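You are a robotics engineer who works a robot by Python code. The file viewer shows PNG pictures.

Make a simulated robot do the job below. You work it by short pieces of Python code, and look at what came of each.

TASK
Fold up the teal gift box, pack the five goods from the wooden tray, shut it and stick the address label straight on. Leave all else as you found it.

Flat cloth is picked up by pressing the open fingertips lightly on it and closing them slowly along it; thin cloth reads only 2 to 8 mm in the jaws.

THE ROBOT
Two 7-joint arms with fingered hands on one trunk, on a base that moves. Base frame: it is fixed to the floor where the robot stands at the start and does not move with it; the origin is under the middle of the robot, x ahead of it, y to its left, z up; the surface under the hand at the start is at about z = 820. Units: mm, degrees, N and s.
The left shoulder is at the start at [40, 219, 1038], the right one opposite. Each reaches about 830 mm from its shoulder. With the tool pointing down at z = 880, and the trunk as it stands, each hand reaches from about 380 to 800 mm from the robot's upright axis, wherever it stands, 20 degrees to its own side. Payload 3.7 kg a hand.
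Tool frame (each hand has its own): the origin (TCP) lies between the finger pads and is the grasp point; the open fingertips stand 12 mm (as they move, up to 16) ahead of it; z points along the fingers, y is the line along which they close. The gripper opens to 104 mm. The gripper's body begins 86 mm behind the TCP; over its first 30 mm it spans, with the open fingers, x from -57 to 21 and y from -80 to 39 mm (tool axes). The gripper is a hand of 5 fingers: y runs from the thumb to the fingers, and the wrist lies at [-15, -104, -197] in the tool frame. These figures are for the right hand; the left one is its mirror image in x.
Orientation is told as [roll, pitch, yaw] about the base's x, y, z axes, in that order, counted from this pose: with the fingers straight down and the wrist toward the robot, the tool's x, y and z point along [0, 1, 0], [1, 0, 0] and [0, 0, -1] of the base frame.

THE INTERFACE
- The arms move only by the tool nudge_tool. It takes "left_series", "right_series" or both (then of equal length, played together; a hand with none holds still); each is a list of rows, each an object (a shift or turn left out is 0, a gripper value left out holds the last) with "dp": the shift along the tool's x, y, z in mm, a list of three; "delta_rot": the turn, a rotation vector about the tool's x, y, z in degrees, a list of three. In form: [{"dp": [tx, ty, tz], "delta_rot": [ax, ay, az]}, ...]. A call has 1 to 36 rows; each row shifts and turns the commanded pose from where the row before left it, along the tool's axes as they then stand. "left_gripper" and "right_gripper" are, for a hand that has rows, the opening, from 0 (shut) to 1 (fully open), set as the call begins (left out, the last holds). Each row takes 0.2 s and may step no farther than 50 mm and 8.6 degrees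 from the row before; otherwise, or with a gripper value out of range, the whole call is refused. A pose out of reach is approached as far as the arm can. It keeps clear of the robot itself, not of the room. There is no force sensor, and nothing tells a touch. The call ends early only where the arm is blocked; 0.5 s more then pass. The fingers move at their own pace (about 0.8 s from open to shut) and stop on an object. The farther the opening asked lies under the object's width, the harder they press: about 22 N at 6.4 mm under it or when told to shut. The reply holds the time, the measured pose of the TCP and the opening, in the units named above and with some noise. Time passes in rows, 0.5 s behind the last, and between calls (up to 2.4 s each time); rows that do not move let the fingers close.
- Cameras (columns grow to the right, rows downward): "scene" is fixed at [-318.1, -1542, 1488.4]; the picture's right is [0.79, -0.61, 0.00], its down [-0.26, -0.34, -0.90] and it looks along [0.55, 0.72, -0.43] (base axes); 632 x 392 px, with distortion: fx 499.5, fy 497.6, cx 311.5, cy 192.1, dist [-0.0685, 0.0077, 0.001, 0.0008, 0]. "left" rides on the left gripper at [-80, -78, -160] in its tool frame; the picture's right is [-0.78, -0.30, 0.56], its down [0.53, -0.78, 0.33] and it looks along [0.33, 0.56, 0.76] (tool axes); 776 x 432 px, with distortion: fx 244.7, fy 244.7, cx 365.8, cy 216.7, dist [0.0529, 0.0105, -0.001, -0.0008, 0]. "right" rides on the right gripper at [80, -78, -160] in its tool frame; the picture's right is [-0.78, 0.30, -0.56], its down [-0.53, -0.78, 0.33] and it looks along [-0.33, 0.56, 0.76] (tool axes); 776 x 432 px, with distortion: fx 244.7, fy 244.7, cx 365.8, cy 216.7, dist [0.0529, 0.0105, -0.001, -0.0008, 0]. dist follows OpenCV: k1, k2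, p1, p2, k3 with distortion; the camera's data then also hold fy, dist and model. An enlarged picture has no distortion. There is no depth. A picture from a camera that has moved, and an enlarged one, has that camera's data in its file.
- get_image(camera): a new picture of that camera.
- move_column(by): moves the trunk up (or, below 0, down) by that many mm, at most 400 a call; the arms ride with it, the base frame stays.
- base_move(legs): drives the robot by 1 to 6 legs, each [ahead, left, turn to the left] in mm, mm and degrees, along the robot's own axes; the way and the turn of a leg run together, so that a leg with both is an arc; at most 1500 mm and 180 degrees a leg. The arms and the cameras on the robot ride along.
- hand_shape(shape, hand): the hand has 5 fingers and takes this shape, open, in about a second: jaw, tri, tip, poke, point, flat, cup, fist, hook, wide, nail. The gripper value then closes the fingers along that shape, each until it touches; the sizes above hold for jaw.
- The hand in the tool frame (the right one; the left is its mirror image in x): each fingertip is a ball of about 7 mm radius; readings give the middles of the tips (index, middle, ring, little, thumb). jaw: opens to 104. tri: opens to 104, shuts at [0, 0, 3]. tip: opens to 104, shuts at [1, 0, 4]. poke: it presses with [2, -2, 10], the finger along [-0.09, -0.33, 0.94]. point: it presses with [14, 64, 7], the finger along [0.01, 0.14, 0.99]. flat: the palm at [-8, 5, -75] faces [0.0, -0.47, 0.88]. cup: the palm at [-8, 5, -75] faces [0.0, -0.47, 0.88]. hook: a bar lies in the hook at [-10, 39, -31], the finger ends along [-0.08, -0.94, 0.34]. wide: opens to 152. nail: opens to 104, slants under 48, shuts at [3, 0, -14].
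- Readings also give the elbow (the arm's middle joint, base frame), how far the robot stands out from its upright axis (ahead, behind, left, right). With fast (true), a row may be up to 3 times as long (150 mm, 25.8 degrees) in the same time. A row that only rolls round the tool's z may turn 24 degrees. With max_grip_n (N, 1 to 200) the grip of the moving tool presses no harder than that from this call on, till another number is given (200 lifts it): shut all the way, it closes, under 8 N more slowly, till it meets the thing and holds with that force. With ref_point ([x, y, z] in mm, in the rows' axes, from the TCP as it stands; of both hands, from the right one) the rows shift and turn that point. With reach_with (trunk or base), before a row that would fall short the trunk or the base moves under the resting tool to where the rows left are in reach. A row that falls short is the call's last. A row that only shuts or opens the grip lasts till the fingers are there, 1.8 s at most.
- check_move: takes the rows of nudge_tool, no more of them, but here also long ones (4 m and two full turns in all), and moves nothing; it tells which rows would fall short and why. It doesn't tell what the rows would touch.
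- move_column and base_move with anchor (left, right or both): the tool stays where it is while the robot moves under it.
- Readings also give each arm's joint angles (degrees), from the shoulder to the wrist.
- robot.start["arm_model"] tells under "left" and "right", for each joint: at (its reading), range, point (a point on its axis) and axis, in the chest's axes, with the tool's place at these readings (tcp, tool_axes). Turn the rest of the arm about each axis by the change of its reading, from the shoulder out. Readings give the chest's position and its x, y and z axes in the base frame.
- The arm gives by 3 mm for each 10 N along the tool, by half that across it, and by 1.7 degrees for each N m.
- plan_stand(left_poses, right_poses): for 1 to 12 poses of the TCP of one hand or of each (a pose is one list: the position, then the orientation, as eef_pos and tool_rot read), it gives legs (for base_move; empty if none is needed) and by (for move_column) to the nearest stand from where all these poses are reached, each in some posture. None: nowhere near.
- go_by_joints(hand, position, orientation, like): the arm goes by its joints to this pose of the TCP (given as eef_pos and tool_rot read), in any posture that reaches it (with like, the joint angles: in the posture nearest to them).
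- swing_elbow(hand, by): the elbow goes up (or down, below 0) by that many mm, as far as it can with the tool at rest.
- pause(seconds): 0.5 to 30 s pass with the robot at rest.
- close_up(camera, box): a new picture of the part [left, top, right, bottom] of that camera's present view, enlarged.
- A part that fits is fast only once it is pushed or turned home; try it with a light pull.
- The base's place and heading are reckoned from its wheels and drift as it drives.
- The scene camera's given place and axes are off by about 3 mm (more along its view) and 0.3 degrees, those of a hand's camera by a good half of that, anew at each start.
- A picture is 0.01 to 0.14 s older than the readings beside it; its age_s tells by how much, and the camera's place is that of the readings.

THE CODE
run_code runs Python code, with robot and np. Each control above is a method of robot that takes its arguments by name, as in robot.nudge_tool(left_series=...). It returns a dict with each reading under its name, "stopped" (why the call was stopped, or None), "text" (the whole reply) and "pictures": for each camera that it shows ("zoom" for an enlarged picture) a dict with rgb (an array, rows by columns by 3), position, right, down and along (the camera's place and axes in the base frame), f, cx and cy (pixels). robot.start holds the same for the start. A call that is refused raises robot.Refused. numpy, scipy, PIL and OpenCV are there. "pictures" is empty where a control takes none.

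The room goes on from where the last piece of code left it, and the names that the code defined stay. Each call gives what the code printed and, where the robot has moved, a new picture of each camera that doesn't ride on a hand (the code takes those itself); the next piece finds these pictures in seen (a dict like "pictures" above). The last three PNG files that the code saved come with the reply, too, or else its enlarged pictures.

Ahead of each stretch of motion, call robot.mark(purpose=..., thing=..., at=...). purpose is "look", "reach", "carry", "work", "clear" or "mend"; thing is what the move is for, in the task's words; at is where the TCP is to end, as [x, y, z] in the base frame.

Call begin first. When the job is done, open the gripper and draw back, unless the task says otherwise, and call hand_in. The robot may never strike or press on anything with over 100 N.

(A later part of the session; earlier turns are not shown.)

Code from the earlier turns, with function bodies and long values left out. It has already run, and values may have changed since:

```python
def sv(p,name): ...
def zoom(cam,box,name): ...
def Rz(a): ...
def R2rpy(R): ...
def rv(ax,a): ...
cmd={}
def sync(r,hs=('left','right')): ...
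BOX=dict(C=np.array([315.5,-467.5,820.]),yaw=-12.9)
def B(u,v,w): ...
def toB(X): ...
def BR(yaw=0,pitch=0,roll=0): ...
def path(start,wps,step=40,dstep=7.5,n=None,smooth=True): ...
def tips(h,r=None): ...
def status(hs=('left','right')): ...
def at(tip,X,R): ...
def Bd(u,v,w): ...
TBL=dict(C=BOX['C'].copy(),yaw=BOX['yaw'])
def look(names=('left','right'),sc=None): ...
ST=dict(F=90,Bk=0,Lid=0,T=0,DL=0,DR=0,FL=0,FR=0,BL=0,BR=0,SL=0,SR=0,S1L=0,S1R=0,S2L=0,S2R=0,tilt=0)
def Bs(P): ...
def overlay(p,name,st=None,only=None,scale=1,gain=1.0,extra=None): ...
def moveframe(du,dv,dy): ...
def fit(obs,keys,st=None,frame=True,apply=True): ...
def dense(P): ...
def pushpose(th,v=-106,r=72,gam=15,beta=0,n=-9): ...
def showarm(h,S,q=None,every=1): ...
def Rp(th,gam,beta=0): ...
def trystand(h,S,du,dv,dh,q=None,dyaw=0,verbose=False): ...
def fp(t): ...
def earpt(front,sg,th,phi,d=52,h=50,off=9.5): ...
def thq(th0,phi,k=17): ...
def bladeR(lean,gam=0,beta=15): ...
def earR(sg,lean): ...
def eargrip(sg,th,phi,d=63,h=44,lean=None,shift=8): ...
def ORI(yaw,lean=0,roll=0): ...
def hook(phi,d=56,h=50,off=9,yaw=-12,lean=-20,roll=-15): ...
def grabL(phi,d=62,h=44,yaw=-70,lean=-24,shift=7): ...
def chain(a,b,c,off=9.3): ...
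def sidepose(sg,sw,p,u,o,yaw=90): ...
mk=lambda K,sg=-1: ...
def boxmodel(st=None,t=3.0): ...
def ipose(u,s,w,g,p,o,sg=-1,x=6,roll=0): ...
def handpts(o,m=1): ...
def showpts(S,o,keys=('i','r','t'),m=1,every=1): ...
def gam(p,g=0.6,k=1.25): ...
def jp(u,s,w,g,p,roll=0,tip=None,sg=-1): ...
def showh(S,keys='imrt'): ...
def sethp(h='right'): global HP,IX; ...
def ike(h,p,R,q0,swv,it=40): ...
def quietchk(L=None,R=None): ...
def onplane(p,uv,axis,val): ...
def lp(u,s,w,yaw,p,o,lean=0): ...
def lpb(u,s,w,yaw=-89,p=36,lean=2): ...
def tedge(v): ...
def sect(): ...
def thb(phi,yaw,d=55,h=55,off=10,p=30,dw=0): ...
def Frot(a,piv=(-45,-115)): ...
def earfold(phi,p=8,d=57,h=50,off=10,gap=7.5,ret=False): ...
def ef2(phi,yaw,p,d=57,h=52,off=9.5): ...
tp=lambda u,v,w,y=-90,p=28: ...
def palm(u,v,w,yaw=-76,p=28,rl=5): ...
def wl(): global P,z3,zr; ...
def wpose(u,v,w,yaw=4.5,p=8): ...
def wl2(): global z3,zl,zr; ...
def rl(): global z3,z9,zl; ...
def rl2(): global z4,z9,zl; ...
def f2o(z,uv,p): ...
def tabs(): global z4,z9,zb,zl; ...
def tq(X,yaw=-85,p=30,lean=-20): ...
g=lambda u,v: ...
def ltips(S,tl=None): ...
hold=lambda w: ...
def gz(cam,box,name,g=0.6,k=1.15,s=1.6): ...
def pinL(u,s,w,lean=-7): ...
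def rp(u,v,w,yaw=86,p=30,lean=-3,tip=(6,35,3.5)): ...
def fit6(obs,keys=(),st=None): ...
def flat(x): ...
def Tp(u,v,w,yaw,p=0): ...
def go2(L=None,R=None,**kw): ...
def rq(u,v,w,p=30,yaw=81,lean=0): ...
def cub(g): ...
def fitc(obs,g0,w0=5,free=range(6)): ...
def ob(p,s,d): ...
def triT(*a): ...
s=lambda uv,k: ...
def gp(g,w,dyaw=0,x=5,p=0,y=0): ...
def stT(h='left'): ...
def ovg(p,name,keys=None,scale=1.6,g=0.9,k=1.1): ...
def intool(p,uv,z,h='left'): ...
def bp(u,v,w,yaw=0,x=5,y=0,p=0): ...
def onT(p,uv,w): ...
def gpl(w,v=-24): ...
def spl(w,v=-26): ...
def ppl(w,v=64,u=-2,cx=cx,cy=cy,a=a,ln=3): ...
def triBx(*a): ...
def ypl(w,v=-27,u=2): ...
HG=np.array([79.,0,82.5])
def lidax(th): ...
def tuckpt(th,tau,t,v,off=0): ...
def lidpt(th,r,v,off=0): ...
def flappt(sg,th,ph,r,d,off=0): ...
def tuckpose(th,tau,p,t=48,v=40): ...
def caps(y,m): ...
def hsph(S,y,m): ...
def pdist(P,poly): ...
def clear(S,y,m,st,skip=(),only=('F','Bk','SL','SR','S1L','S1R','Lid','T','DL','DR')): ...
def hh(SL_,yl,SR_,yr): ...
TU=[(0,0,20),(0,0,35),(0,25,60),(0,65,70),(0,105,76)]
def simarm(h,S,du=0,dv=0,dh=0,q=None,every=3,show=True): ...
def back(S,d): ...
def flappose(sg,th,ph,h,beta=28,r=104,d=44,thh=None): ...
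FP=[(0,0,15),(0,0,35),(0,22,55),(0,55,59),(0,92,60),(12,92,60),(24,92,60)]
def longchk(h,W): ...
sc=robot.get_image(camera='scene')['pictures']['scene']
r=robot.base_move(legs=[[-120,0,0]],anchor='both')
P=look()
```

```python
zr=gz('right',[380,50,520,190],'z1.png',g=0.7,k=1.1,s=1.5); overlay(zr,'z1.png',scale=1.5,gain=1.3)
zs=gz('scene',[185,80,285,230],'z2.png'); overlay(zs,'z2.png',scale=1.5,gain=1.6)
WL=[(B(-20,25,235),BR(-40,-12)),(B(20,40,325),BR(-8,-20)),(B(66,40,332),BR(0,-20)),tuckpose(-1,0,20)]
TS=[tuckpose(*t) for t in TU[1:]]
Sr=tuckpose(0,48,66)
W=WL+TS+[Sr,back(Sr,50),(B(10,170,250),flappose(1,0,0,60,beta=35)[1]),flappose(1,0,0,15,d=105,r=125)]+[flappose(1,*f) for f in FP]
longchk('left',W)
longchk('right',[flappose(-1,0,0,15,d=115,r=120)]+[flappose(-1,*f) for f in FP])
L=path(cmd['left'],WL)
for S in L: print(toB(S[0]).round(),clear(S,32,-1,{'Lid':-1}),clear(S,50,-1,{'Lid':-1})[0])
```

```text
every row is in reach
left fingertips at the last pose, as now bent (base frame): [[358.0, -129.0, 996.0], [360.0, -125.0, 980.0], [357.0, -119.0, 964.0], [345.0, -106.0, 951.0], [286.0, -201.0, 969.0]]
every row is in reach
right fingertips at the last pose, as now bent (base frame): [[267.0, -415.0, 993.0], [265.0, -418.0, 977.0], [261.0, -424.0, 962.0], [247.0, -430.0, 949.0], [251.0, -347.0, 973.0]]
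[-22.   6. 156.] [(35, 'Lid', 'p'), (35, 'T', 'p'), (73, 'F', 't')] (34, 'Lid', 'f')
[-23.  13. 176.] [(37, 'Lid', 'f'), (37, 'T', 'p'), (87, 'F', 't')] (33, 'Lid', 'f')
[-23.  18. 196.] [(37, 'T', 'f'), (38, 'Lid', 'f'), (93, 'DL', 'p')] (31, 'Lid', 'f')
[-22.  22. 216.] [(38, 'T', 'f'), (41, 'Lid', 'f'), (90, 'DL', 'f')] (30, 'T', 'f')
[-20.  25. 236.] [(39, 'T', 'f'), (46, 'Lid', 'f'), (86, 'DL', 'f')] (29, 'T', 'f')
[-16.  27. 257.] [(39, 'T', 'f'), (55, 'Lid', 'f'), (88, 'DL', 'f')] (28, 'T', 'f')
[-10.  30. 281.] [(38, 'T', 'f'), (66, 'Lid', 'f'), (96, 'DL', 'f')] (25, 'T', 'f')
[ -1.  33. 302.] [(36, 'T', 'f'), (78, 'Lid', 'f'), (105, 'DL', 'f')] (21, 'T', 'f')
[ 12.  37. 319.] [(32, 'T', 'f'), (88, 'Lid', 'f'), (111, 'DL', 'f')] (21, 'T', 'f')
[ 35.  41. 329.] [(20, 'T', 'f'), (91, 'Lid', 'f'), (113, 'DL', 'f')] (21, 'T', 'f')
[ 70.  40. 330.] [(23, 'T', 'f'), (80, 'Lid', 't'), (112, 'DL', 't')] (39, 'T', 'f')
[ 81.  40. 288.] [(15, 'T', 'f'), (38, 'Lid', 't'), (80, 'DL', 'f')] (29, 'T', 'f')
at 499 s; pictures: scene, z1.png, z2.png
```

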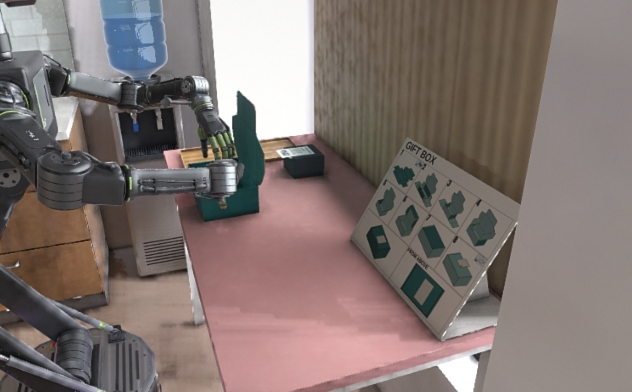

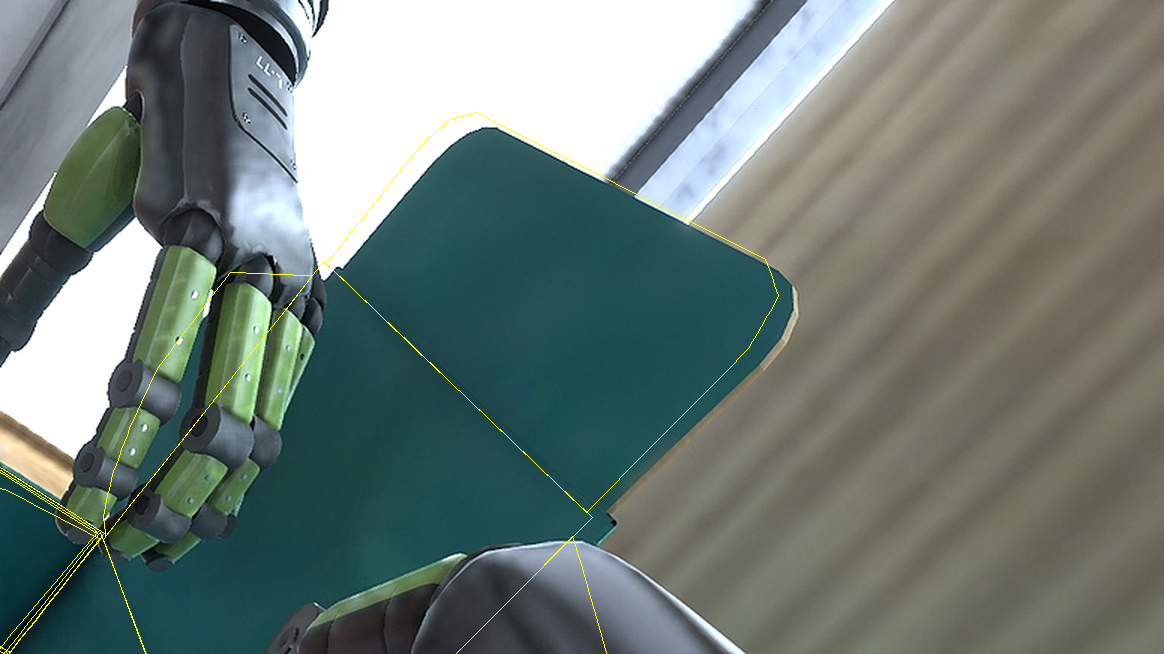

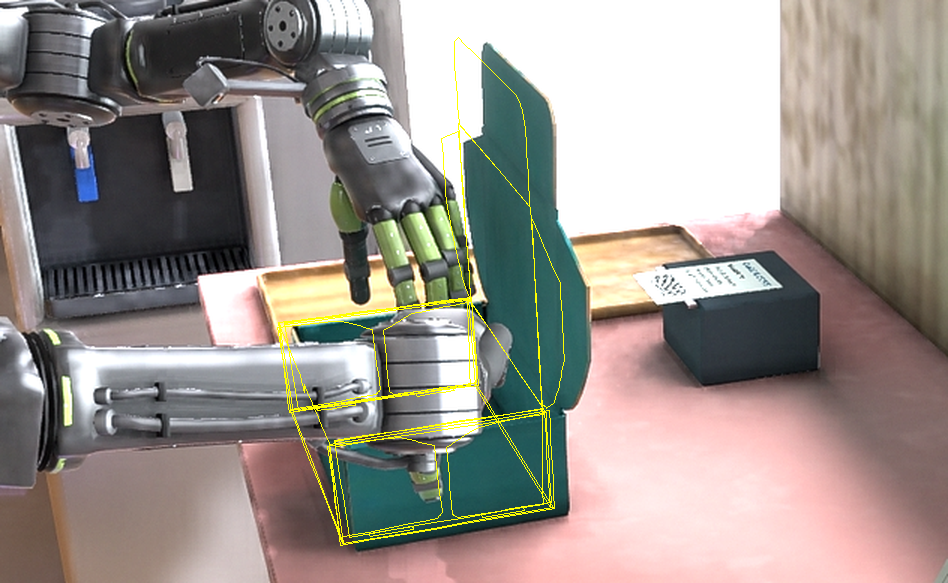

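```python
ST['Lid']=-1.5
WL=[(B(-20,25,235),BR(-40,-12)),(B(22,40,325),BR(-8,-20)),(B(68,40,332),BR(0,-20)),tuckpose(-1.5,0,20)]
L=path(cmd['left'],WL,step=36)
robot.mark(purpose='reach',thing='lid tuck flap of the teal gift box',at=[float(x) for x in WL[-1][0]])
go2(L,None,lg=0.36)
P=look()
overlay(P['left'],'ol.png',scale=1.7,gain=1.4); zr=gz('right',[380,20,560,200],'z1.png',g=0.7,k=1.1,s=1.5)
```

```text
left B [ 80.7  40.8 287.8] err [-2.4  0.8  0.1] rpy [ -0.2 -20.1   0. ] aerr 0.2 w 54.5 q [ 74.  18. -59.  94.  23. -89.  58.]
   index [114.8  34.4 296.3] mid [114.5  51.9 295.9] thumb [ 49.2  39.9 273.1] | tool [-6.3, 34.9, 3.7] [-0.8, -34.7, 3.0]
at 502 s; pictures: scene, right.png, ol.png, z1.png
```

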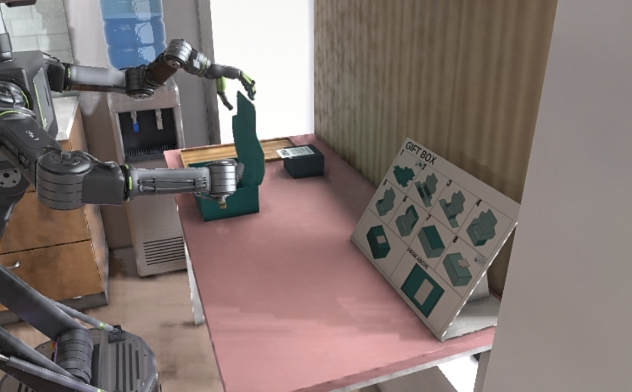

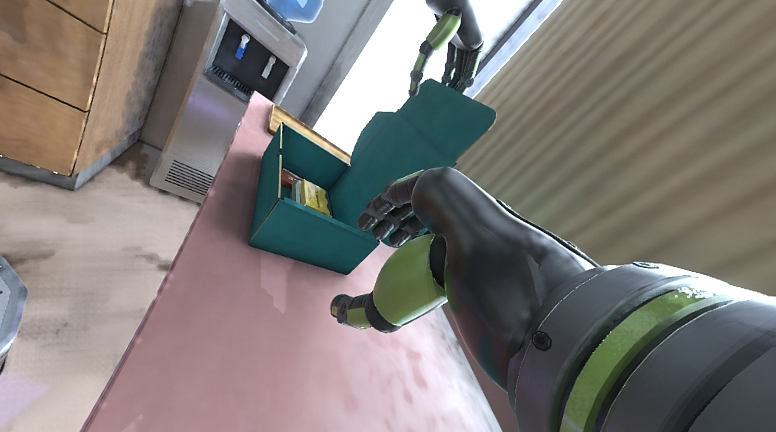

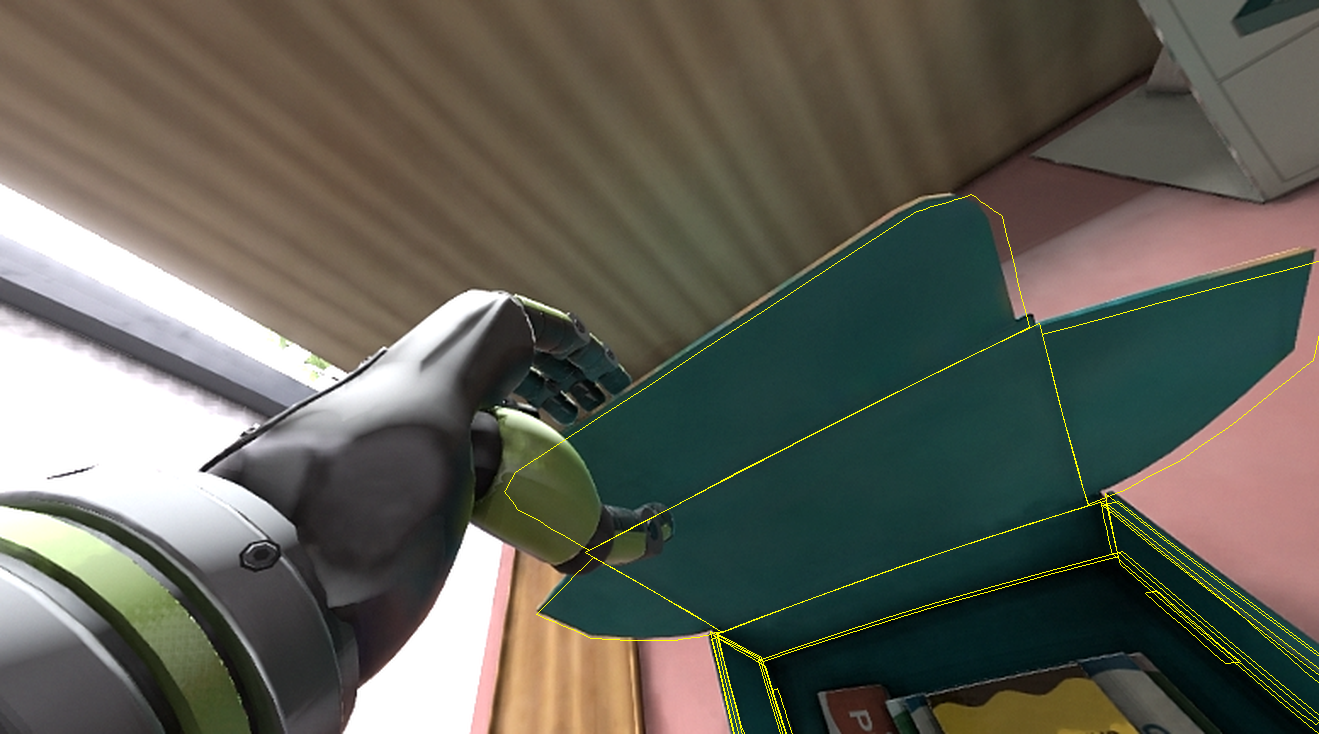

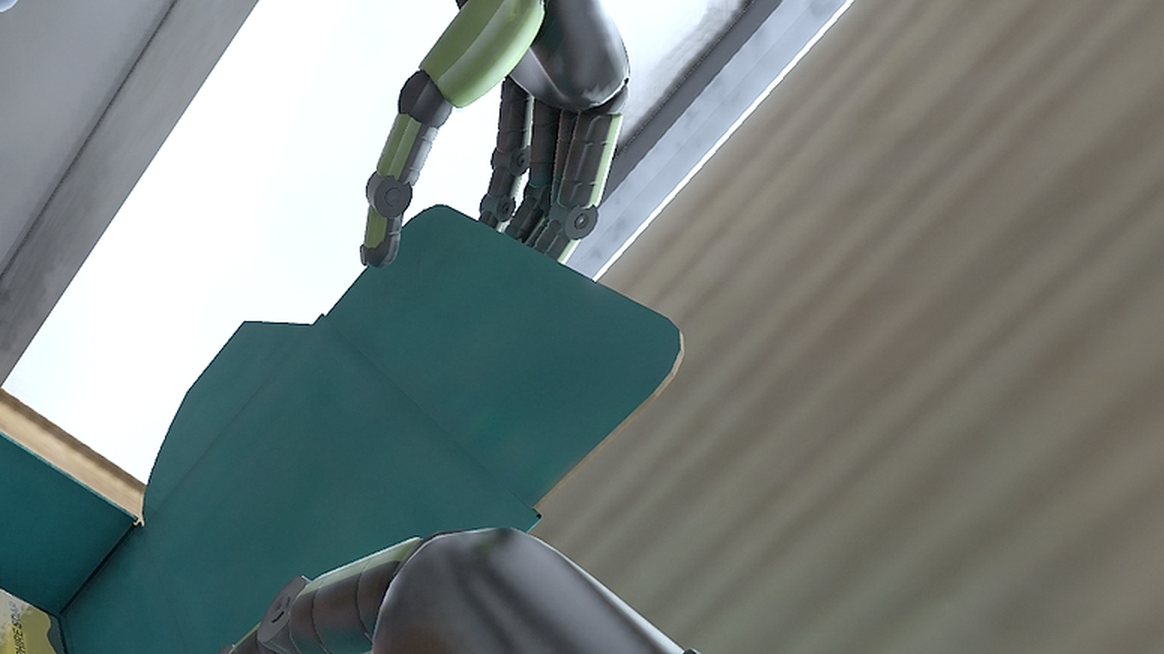

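```python
robot.mark(purpose='work',thing='lid tuck flap of the teal gift box',at=[float(x) for x in tuckpose(0,105,76)[0]])
go2([cmd['left']],None,lg=0.0,max_grip_n=200)
L=path(cmd['left'],[tuckpose(-0.5,3,35),tuckpose(0,25,58),tuckpose(0,45,66)],step=8,dstep=6)
print(len(L)); go2(L,None)
P=look()
st={'Lid':0,'T':45}
overlay(P['left'],'ol.png',st=st,scale=1.7,gain=1.4); overlay(P['right'],'or.png',st=st,scale=1.7,gain=1.2)
```

```text
left B [ 80.4  40.5 288.1] err [-2.7  0.5  0.4] rpy [ -0.  -20.   -0.4] aerr 0.4 w 0.0 q [ 74.  18. -59.  94.  23. -89.  58.]
   index [ 83.7  31.9 285.9] mid [ 84.3  51.5 286.9] thumb [ 72.2  39.3 281.7] | tool [-8.5, 2.4, 3.2] [-1.2, -9.9, 3.2]
9
left B [ 41.3  40.2 272.4] err [-0.6  0.2  0.5] rpy [  1.2 -65.3  -0.8] aerr 0.9 w 0.0 q [ 58.  26. -79. 111. -40. -82.  85.]
   index [ 46.9  35.4 274.5] mid [ 44.6  51.3 274.5] thumb [ 40.8  40.5 262.7] | tool [-4.8, 4.3, 4.2] [0.3, -9.0, 3.6]
at 509 s; pictures: scene, right.png, ol.png, or.png
```

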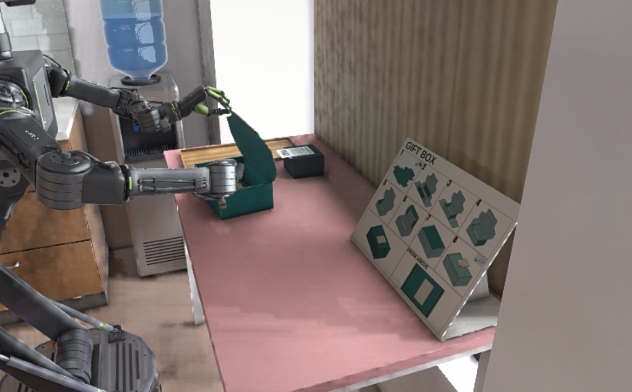

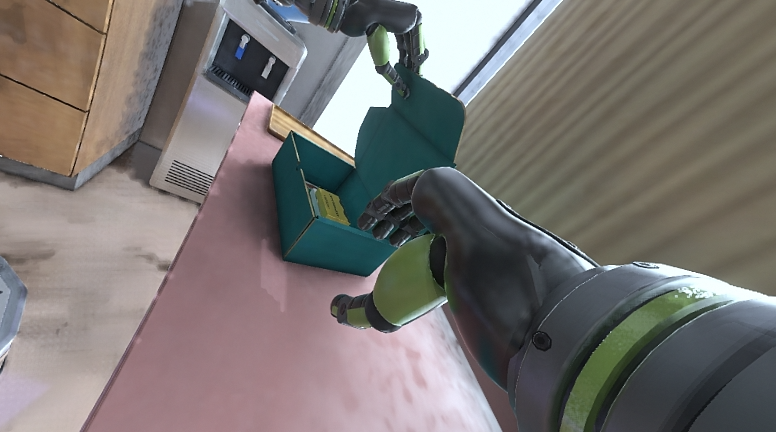

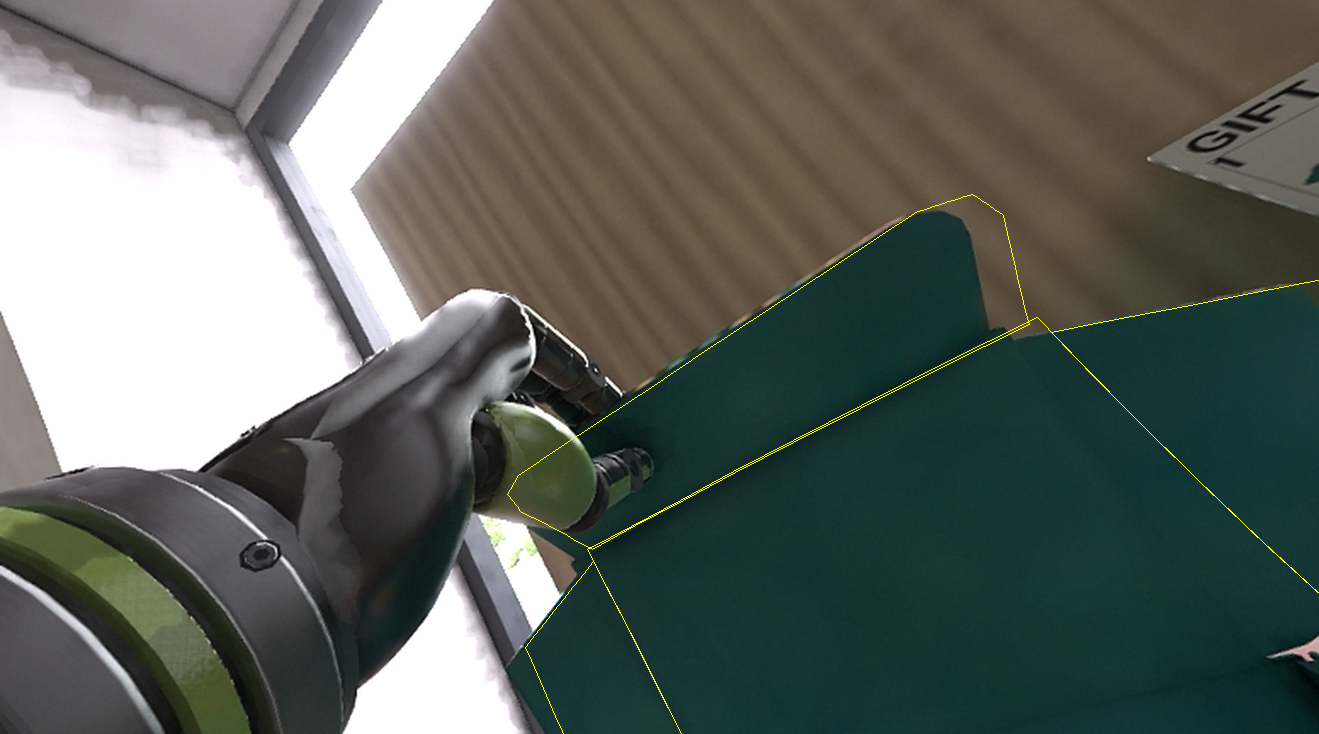

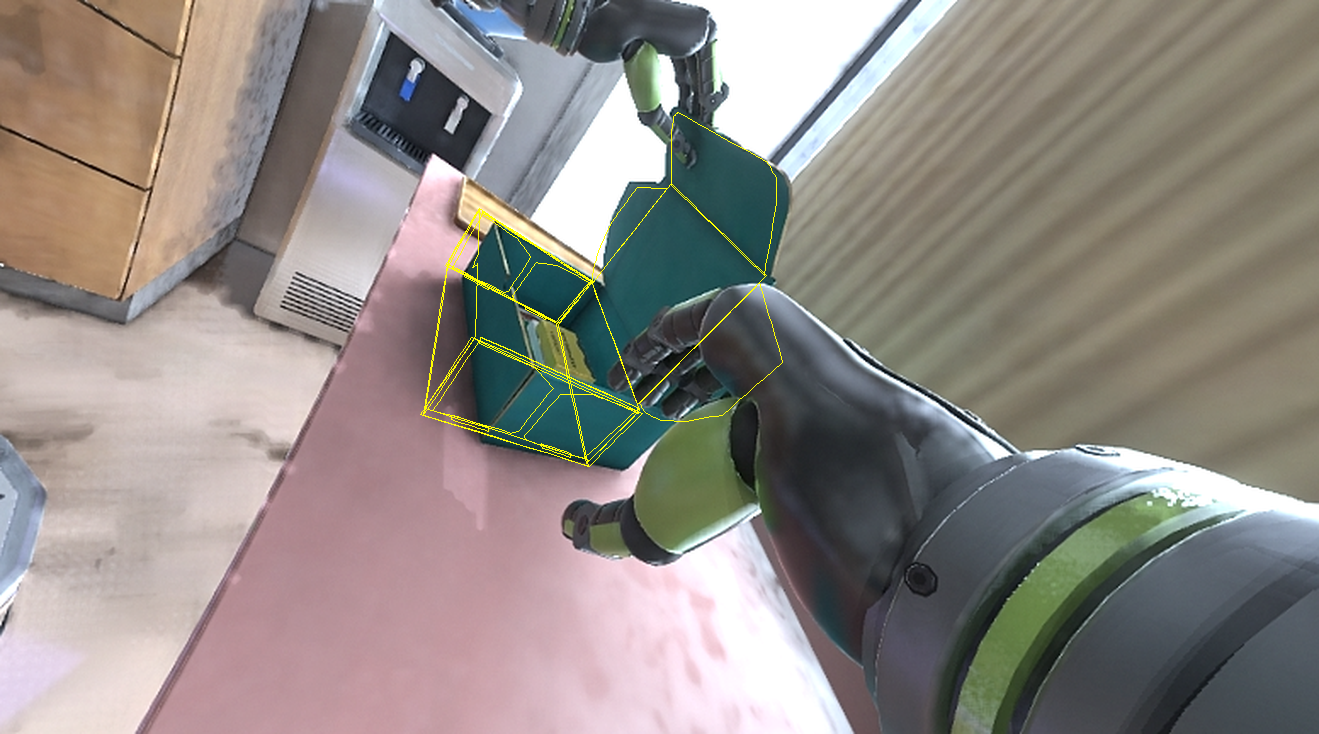

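```python
zr=gz('right',[250,110,430,290],'z1.png',g=0.55,k=1.1,s=1.6)
zr2=gz('right',[330,40,490,200],'z2.png',g=0.55,k=1.1,s=1.6)
zs=gz('scene',[185,80,305,230],'z3.png',g=0.6,k=1.1,s=1.8)
print(zr['rgb'].shape,zr2['rgb'].shape,zs['rgb'].shape)
```

```text
(436, 776, 3) (436, 776, 3) (389, 632, 3)
at 509 s; pictures: z1.png, z2.png, z3.png
```

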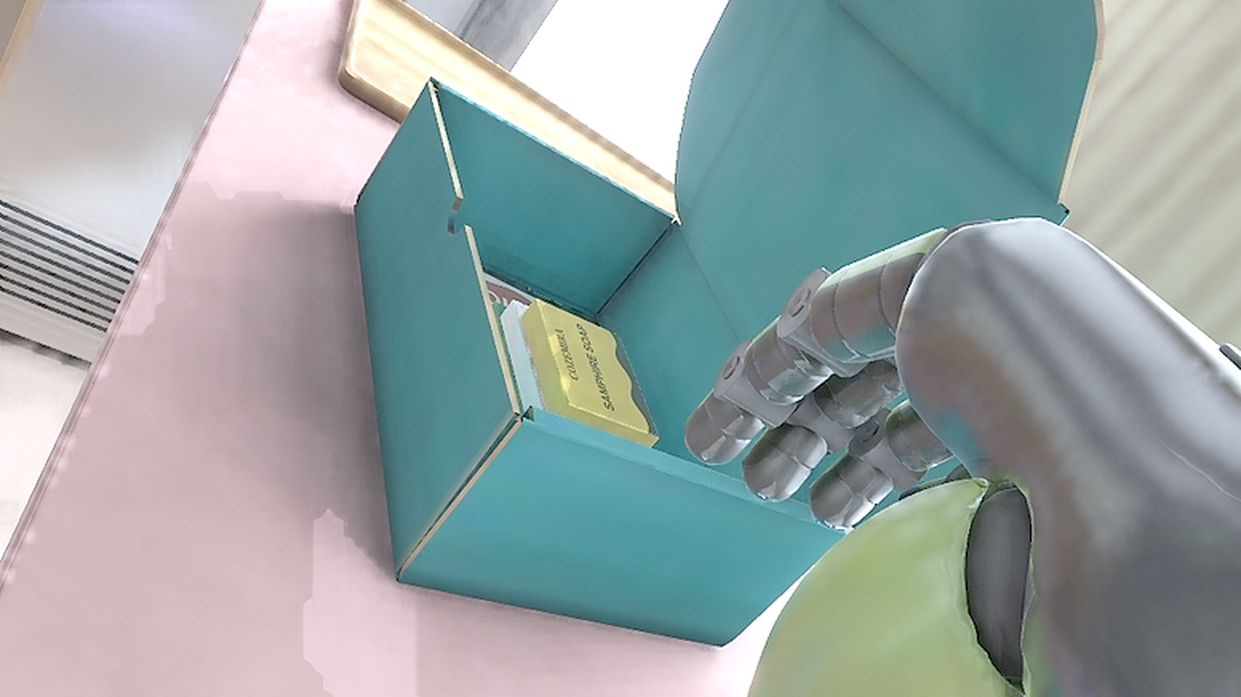

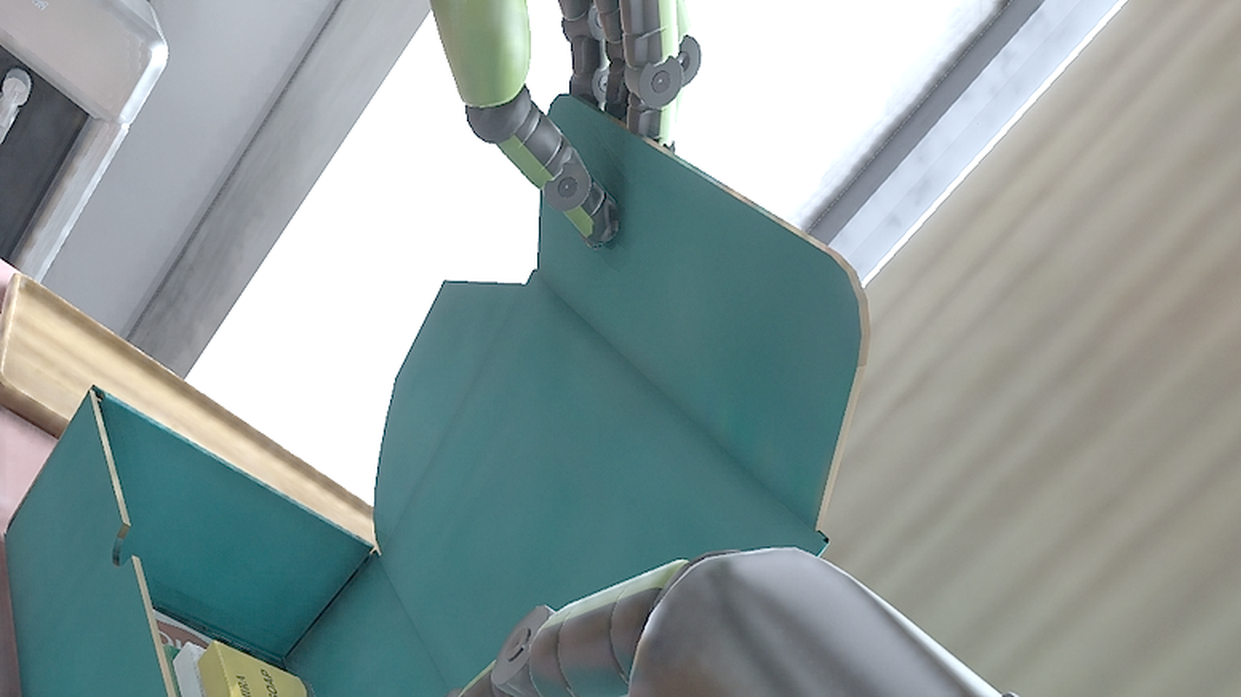

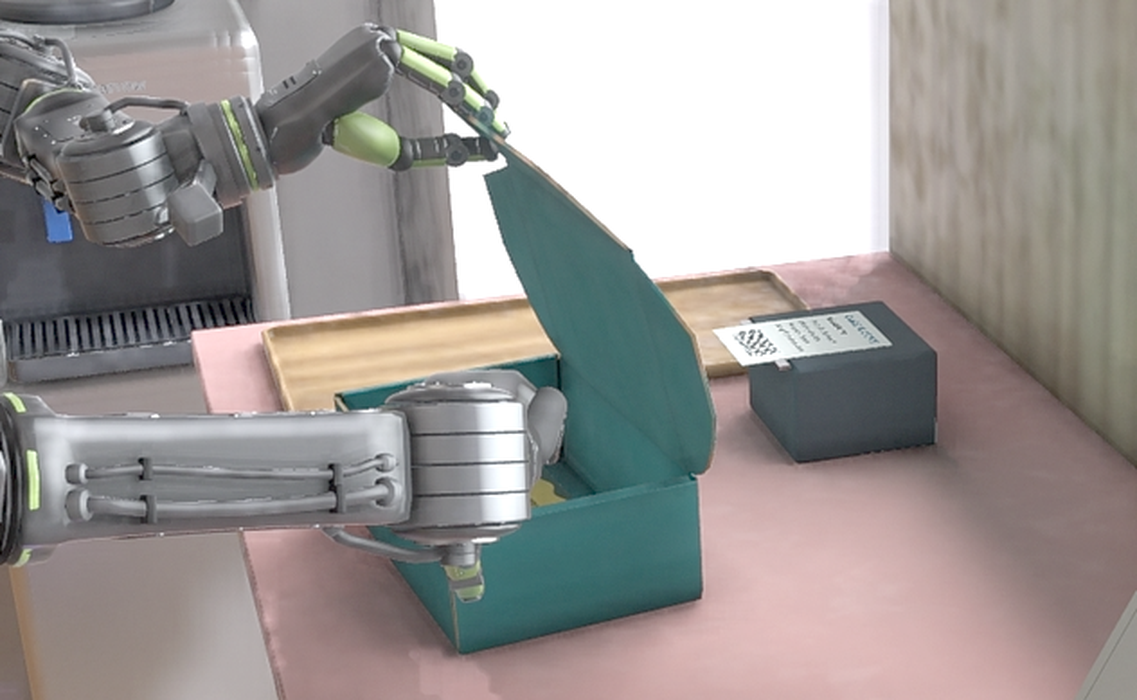

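```python
M=boxmodel(); 
for n in ('T','Lid','DL','SR','F'): print(n,M[n].round(1).tolist())
```

```text
T [[81.5, -112.0, 236.5], [83.0, -112.0, 291.5], [83.3, -106.0, 305.5], [83.5, -92.0, 311.5], [83.5, 92.0, 311.5], [83.3, 106.0, 305.5], [83.0, 112.0, 291.5], [81.5, 112.0, 236.5]]
Lid [[77.5, -115.0, 82.5], [81.5, -115.0, 236.5], [81.5, 115.0, 236.5], [77.5, 115.0, 82.5]]
DL [[77.6, 115.0, 84.5], [77.6, 130.0, 87.5], [77.9, 150.0, 99.5], [78.5, 169.0, 120.5], [79.2, 187.0, 148.5], [80.7, 187.0, 204.5], [81.3, 115.0, 229.5]]
SR [[-80.5, -124.5, 1.5], [-80.5, -124.5, 82.5], [80.5, -124.5, 82.5], [80.5, -124.5, 1.5]]
F [[-77.5, -122.5, 1.6], [-80.3, -122.5, 82.5], [-80.3, -11.0, 82.5], [-79.9, 0.0, 71.5], [-80.3, 11.0, 82.5], [-80.3, 122.5, 82.5], [-77.5, 122.5, 1.6]]
at 509 s; pictures: none, as the robot has not moved
```

```python
k=1.6
zl=gz('left',[440,90,640,250],'z3.png',g=0.6,k=1.1,s=1.6)
obs=[(zr,s((398,580),k),'SR',0),(zr,s((521,421),k),'SR',1),(zr,s((722,646),k),'SR',3),(zr,s((431,80),k),'F',5),(zr,s((356,207),k),'SL',0),(zr,s((678,222),k),'Lid',3),
     (zr2,s((818,531),k),'T',0),(zr2,s((539,269),k),'T',7),(zr2,s((445,281),k),'DL',5),(zr2,s((396,381),k),'DL',4),(zr2,s((858,366),k),'T',1),(zr2,s((830,251),k),'T',3)]
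fit(obs,['Lid','T'],st={'Lid':15,'T':15},apply=False)
fit6(obs,['Lid','T'],st={'Lid':15,'T':15})
```

```text
frame [33.4  0.7  6.2] {'Lid': np.float64(11.8), 'T': np.float64(28.9)} res mm [-1.7 -2.6 -0.4 -1.1 -1.8 -1.4  1.6  1.2 -0.9 -1.3 -2.2  3.3 -3.9  4.8 -3.8  4.4 -1.6  1.1 -2.5  1.3 -0.3  2.   1.5  5.4]
6dof [32.8 -4.2  3.3 -0.3 -1.   6.  10.8 33.9] res [-1.3 -0.8 -0.7 -0.9  2.1 -0.6  0.8  0.8 -0.7 -0.2  0.   1.8  0.6  1.5 -1.2  1.1  0.6 -1.8 -0.5 -1.   0.1 -1.5  0.1  1.5]
at 509 s; pictures: z3.png
```

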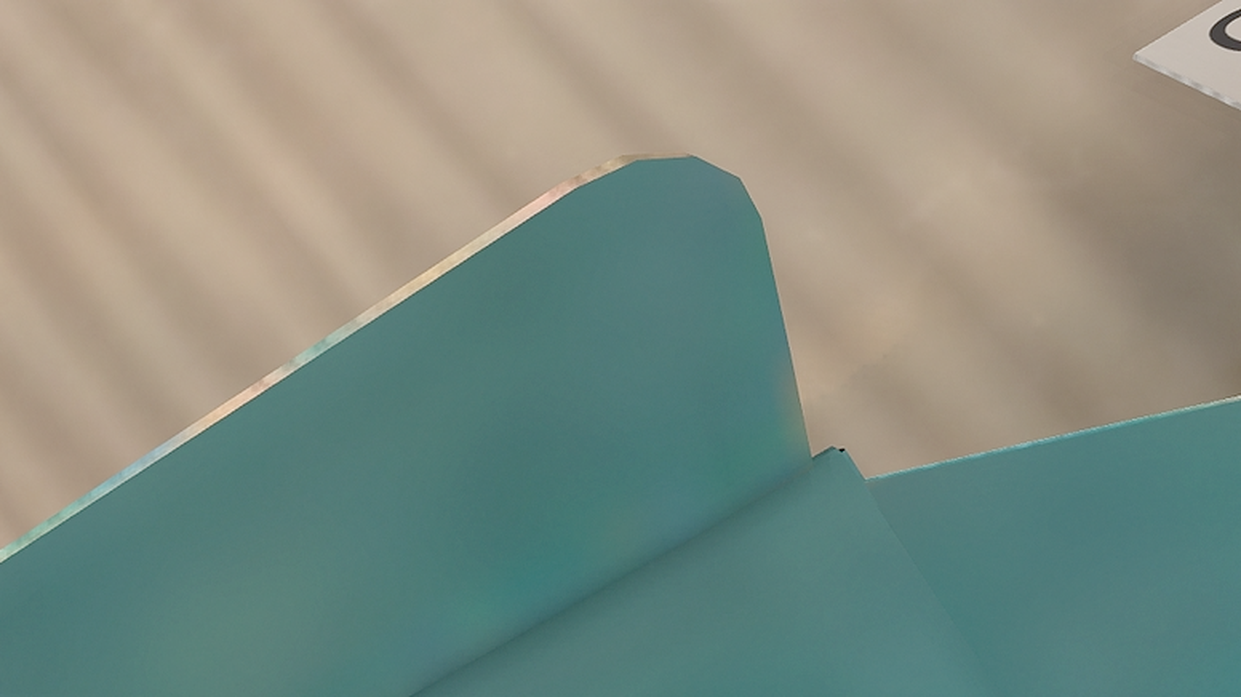

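```python
moveframe(33.2,0,6.1); ST['Lid']=11.3; ST['T']=32
obs2=[(zl,s((812,457),k),'T',0),(zl,s((762,216),k),'T',1),(zl,s((578,187),k),'T',3),(zl,s((866,480),k),'DR',6)]
fit(obs2,['Lid','T'],frame=False,apply=False)
t=tips('left'); print(t)
pc=(t[0]*0.6+t[1]*0.4+t[4])/2; cr=lidpt(11.3,154,pc[1]); d=pc-cr; print('pinch',pc,'crease',cr,'t',np.linalg.norm(d),'ang',np.degrees(np.arctan2(-d[0],d[2])))
status(('left',))
overlay(P['left'],'ol.png',scale=1.7,gain=1.6); overlay(zr2,'or.png',scale=1.6,gain=1.6)
```

```text
frame [-0. -0. -0.] {'Lid': np.float64(10.1), 'T': np.float64(29.7)} res mm [ 1.6  3.9 -1.4  0.5  0.8  0.7 -0.9  3.5]
[[ 17.4  33.7 274.5]
 [ 16.8  49.8 274.5]
 [ 15.7  66.3 275.2]
 [  7.9  81.6 284.7]
 [ 11.9  39.5 262.7]]
pinch [ 14.5  39.8 268.6] crease [ 48.8  39.8 233.5] t 49.078828903236115 ang 44.34838678715968
left B [ 12.3  39.1 272.4] err [-0.5  0.2  0.5] rpy [  1.2 -65.3  -6.9] aerr 0.9 w 0.0 q [ 58.  26. -79. 111. -40. -82.  85.]
   index [ 17.4  33.7 274.5] mid [ 16.8  49.8 274.5] thumb [ 11.9  39.5 262.7] | tool [-4.8, 4.3, 4.2] [0.3, -9.0, 3.6]
at 509 s; pictures: ol.png, or.png
```

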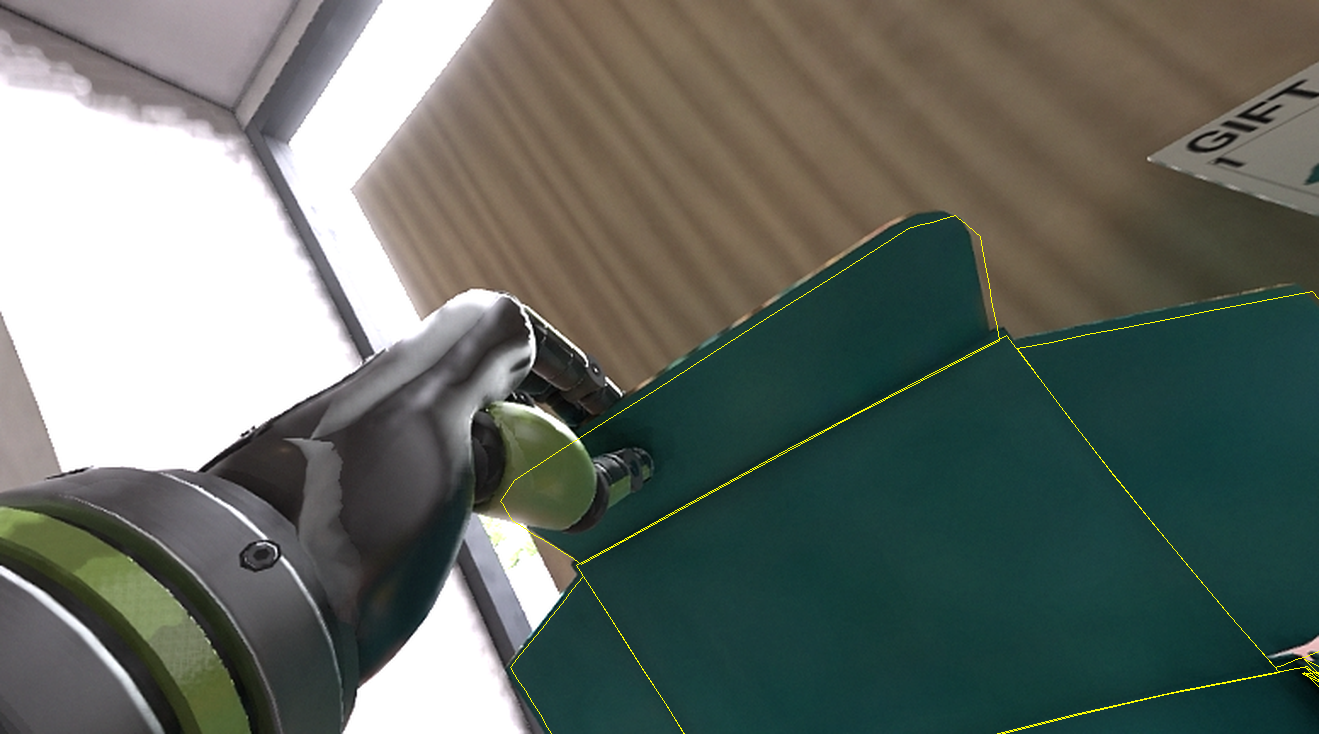

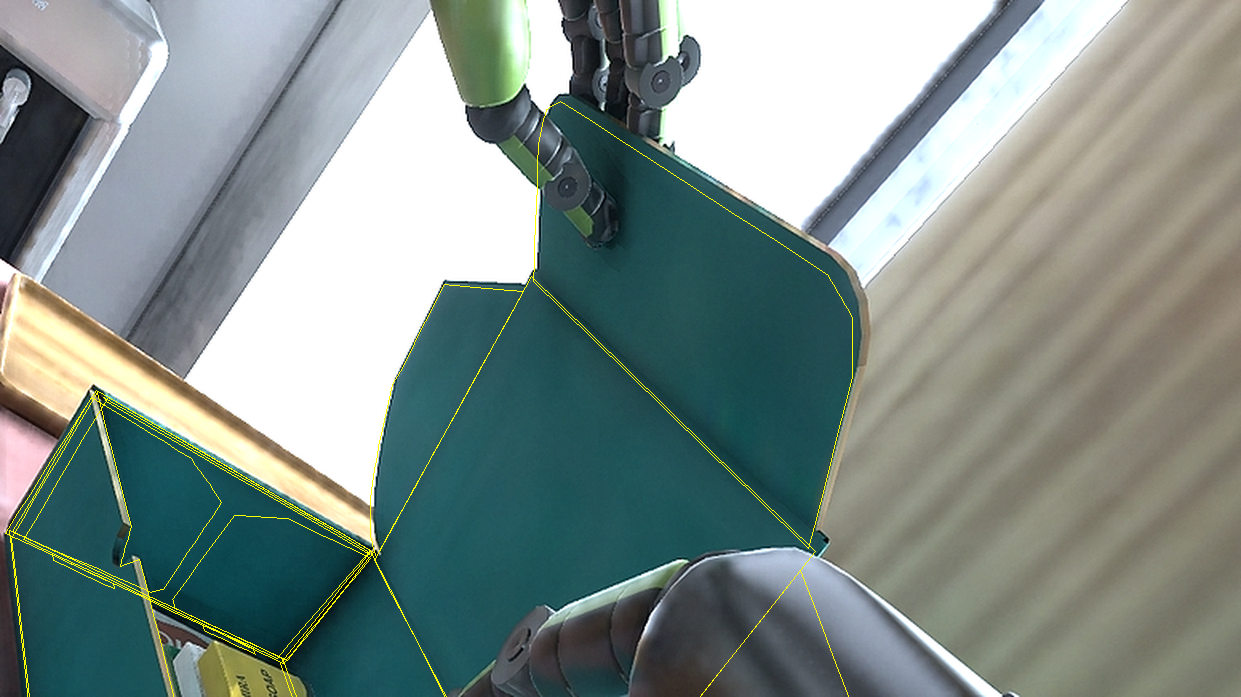

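```python
S0=cmd['left']; axv=Bd(0,1,0) if False else Rz(BOX['yaw'])@np.array([0,1.,0])
tipl=np.array([-1.0,-2.4,3.8])
print(toB(S0[0]+S0[1]@tipl))
def tp2(th,A,dp,t=48,v=39.8,dw=0):
    R=rv(axv,-dp)@S0[1]; return at(tipl,B(*(tuckpt(th,A-th,t,v)+[0,0,dw])),R)
print(R2rpy(Rz(-BOX['yaw'])@tp2(11,60,5)[1]),toB(tp2(11.3,44.3,0)[0]),toB(S0[0]))
L=path(S0,[tp2(11,56,0),tp2(10.5,70,1),tp2(10,84,3)],step=7,dstep=6)
print(len(L)); robot.mark(purpose='work',thing='lid tuck flap of the teal gift box',at=[float(x) for x in tp2(10,115,10)[0]])
go2(L,None)
P=look()
st={'Lid':10,'T':74}
overlay(P['left'],'ol.png',st=st,scale=1.7,gain=1.4); zr=zoom('right',[250,40,490,290],'z1.png'); overlay(zr,'z1.png',st=st,scale=1.7,gain=1.5)
```

```text
[ 15.2  37.6 268.1]
[  1.6 -71.   -7.6] [ 12.9  41.1 271.6] [ 12.9  38.9 271.9]
5
left B [ -0.3  40.  249.5] err [-2.3 -1.   6.7] rpy [  1.5 -69.5  -7.8] aerr 0.6 w 0.0 q [ 54.  26. -82. 109. -49. -81.  90.]
   index [  4.1  32.2 251.9] mid [  3.8  50.5 252.6] thumb [ -2.1  39.4 240.1] | tool [-7.3, 4.2, 4.1] [-0.9, -9.4, 1.7]
at 510 s; pictures: scene, right.png, ol.png, z1.png
```

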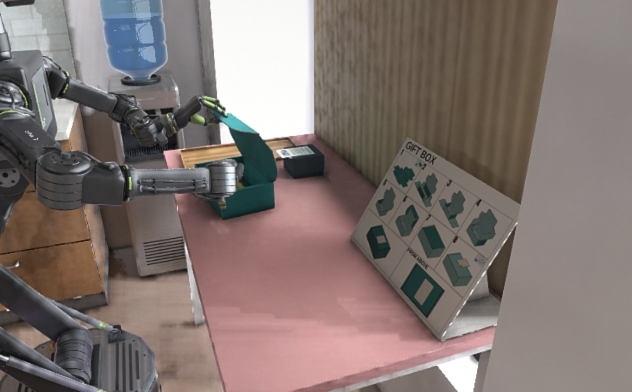

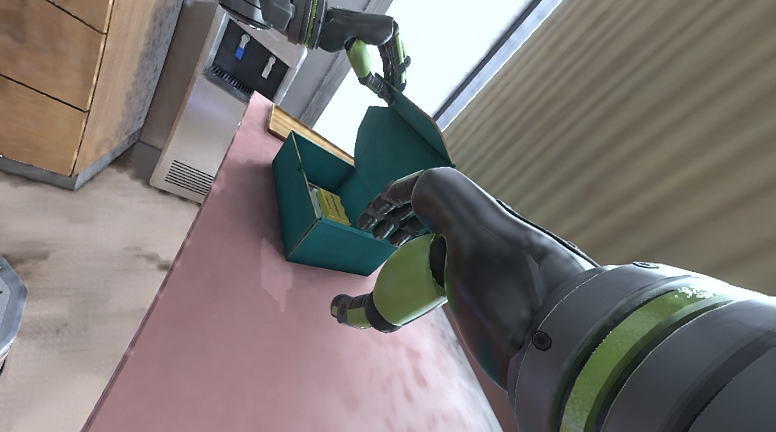

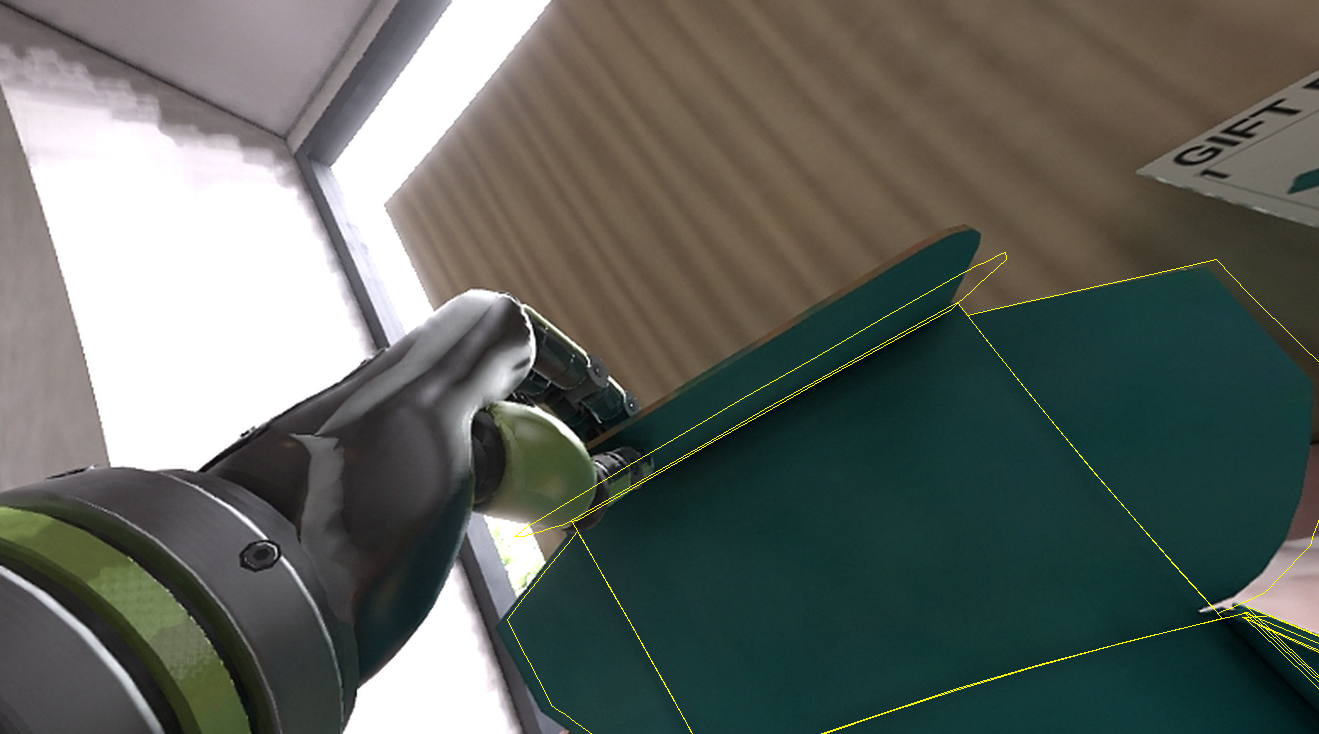

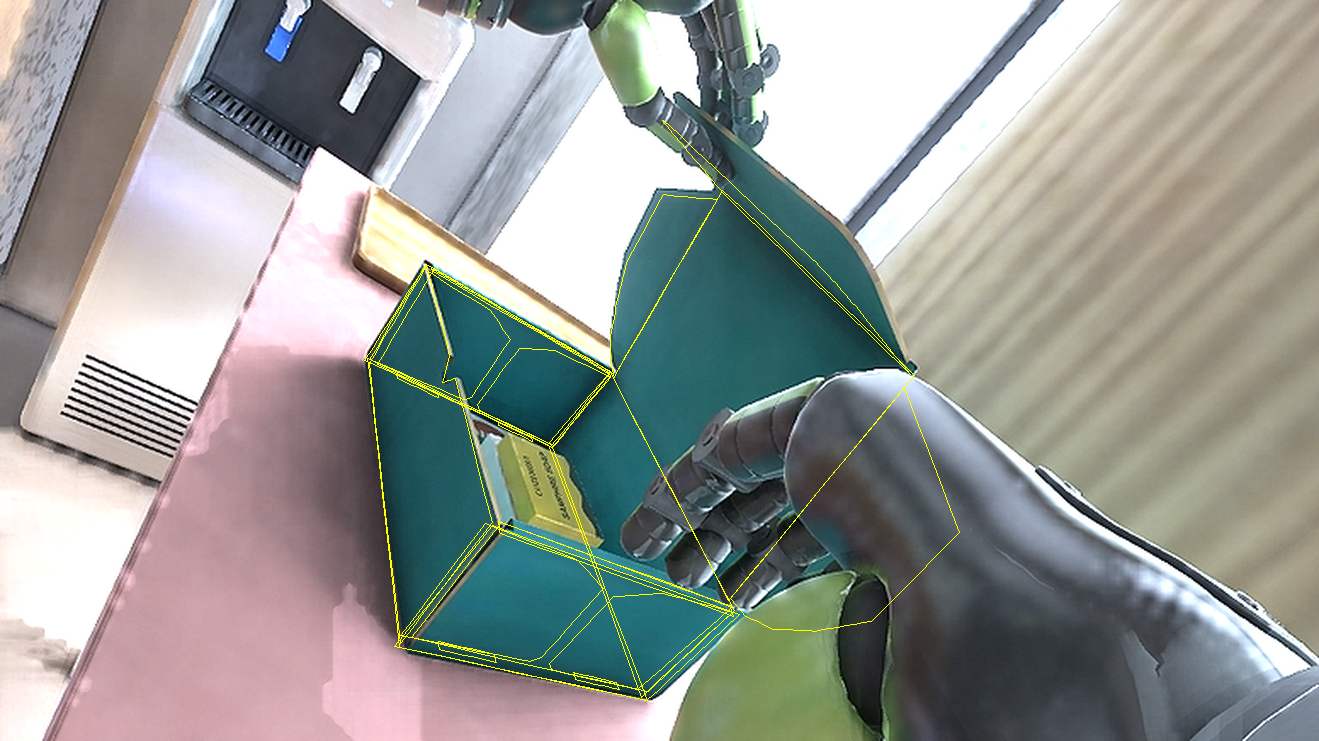

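```python
print([j['range'] for j in robot.start['arm_model']['left']['joints']] if 'joints' in robot.start['arm_model']['left'] else robot.start['arm_model']['left'].keys())
W=[tp2(10,95,6,dw=-2),tp2(9.5,106,10,dw=-4),tp2(9,117,14,dw=-5)]
L=path(cmd['left'],W,step=7,dstep=6); print(len(L),quietchk(L,None)); showarm('left',L)
for S in L: print(clear(S,7,-1,{'Lid':10,'T':90},skip=('T',)))
```

```text
dict_keys(['at', 'range', 'point', 'axis', 'slides', 'tcp', 'tool_axes'])
5 every row is in reach
0 [  2.  41. 236.] [ 48.  25. -78. 106. -55. -77.  90.] 0.0 elbow [-184.  511.  197.] wrist [-103.  229.  203.]
1 [  2.  41. 230.] [ 44.  24. -74. 104. -60. -74.  90.] 0.0 elbow [-196.  507.  180.] wrist [-101.  229.  189.]
2 [  4.  41. 223.] [ 41.  23. -72. 102. -66. -72.  92.] 0.0 elbow [-206.  503.  169.] wrist [-98. 230. 174.]
3 [  6.  41. 217.] [ 39.  22. -71.  99. -72. -70.  95.] 0.0 elbow [-214.  498.  160.] wrist [-93. 230. 158.]
4 [  9.  41. 211.] [ 37.  21. -70.  95. -77. -68.  99.] 0.0 elbow [-220.  493.  153.] wrist [-88. 231. 143.]
[(35, 'Lid', 'f'), (58, 'DL', 'f'), (116, 'F', 't')]
[(34, 'Lid', 'f'), (57, 'DL', 'f'), (108, 'F', 't')]
[(33, 'Lid', 'f'), (55, 'DL', 'f'), (98, 'F', 'w')]
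[(32, 'Lid', 'f'), (53, 'DL', 'f'), (85, 'F', 'w')]
[(30, 'Lid', 'f'), (51, 'DL', 'f'), (72, 'F', 'w')]
at 510 s; pictures: scene
```

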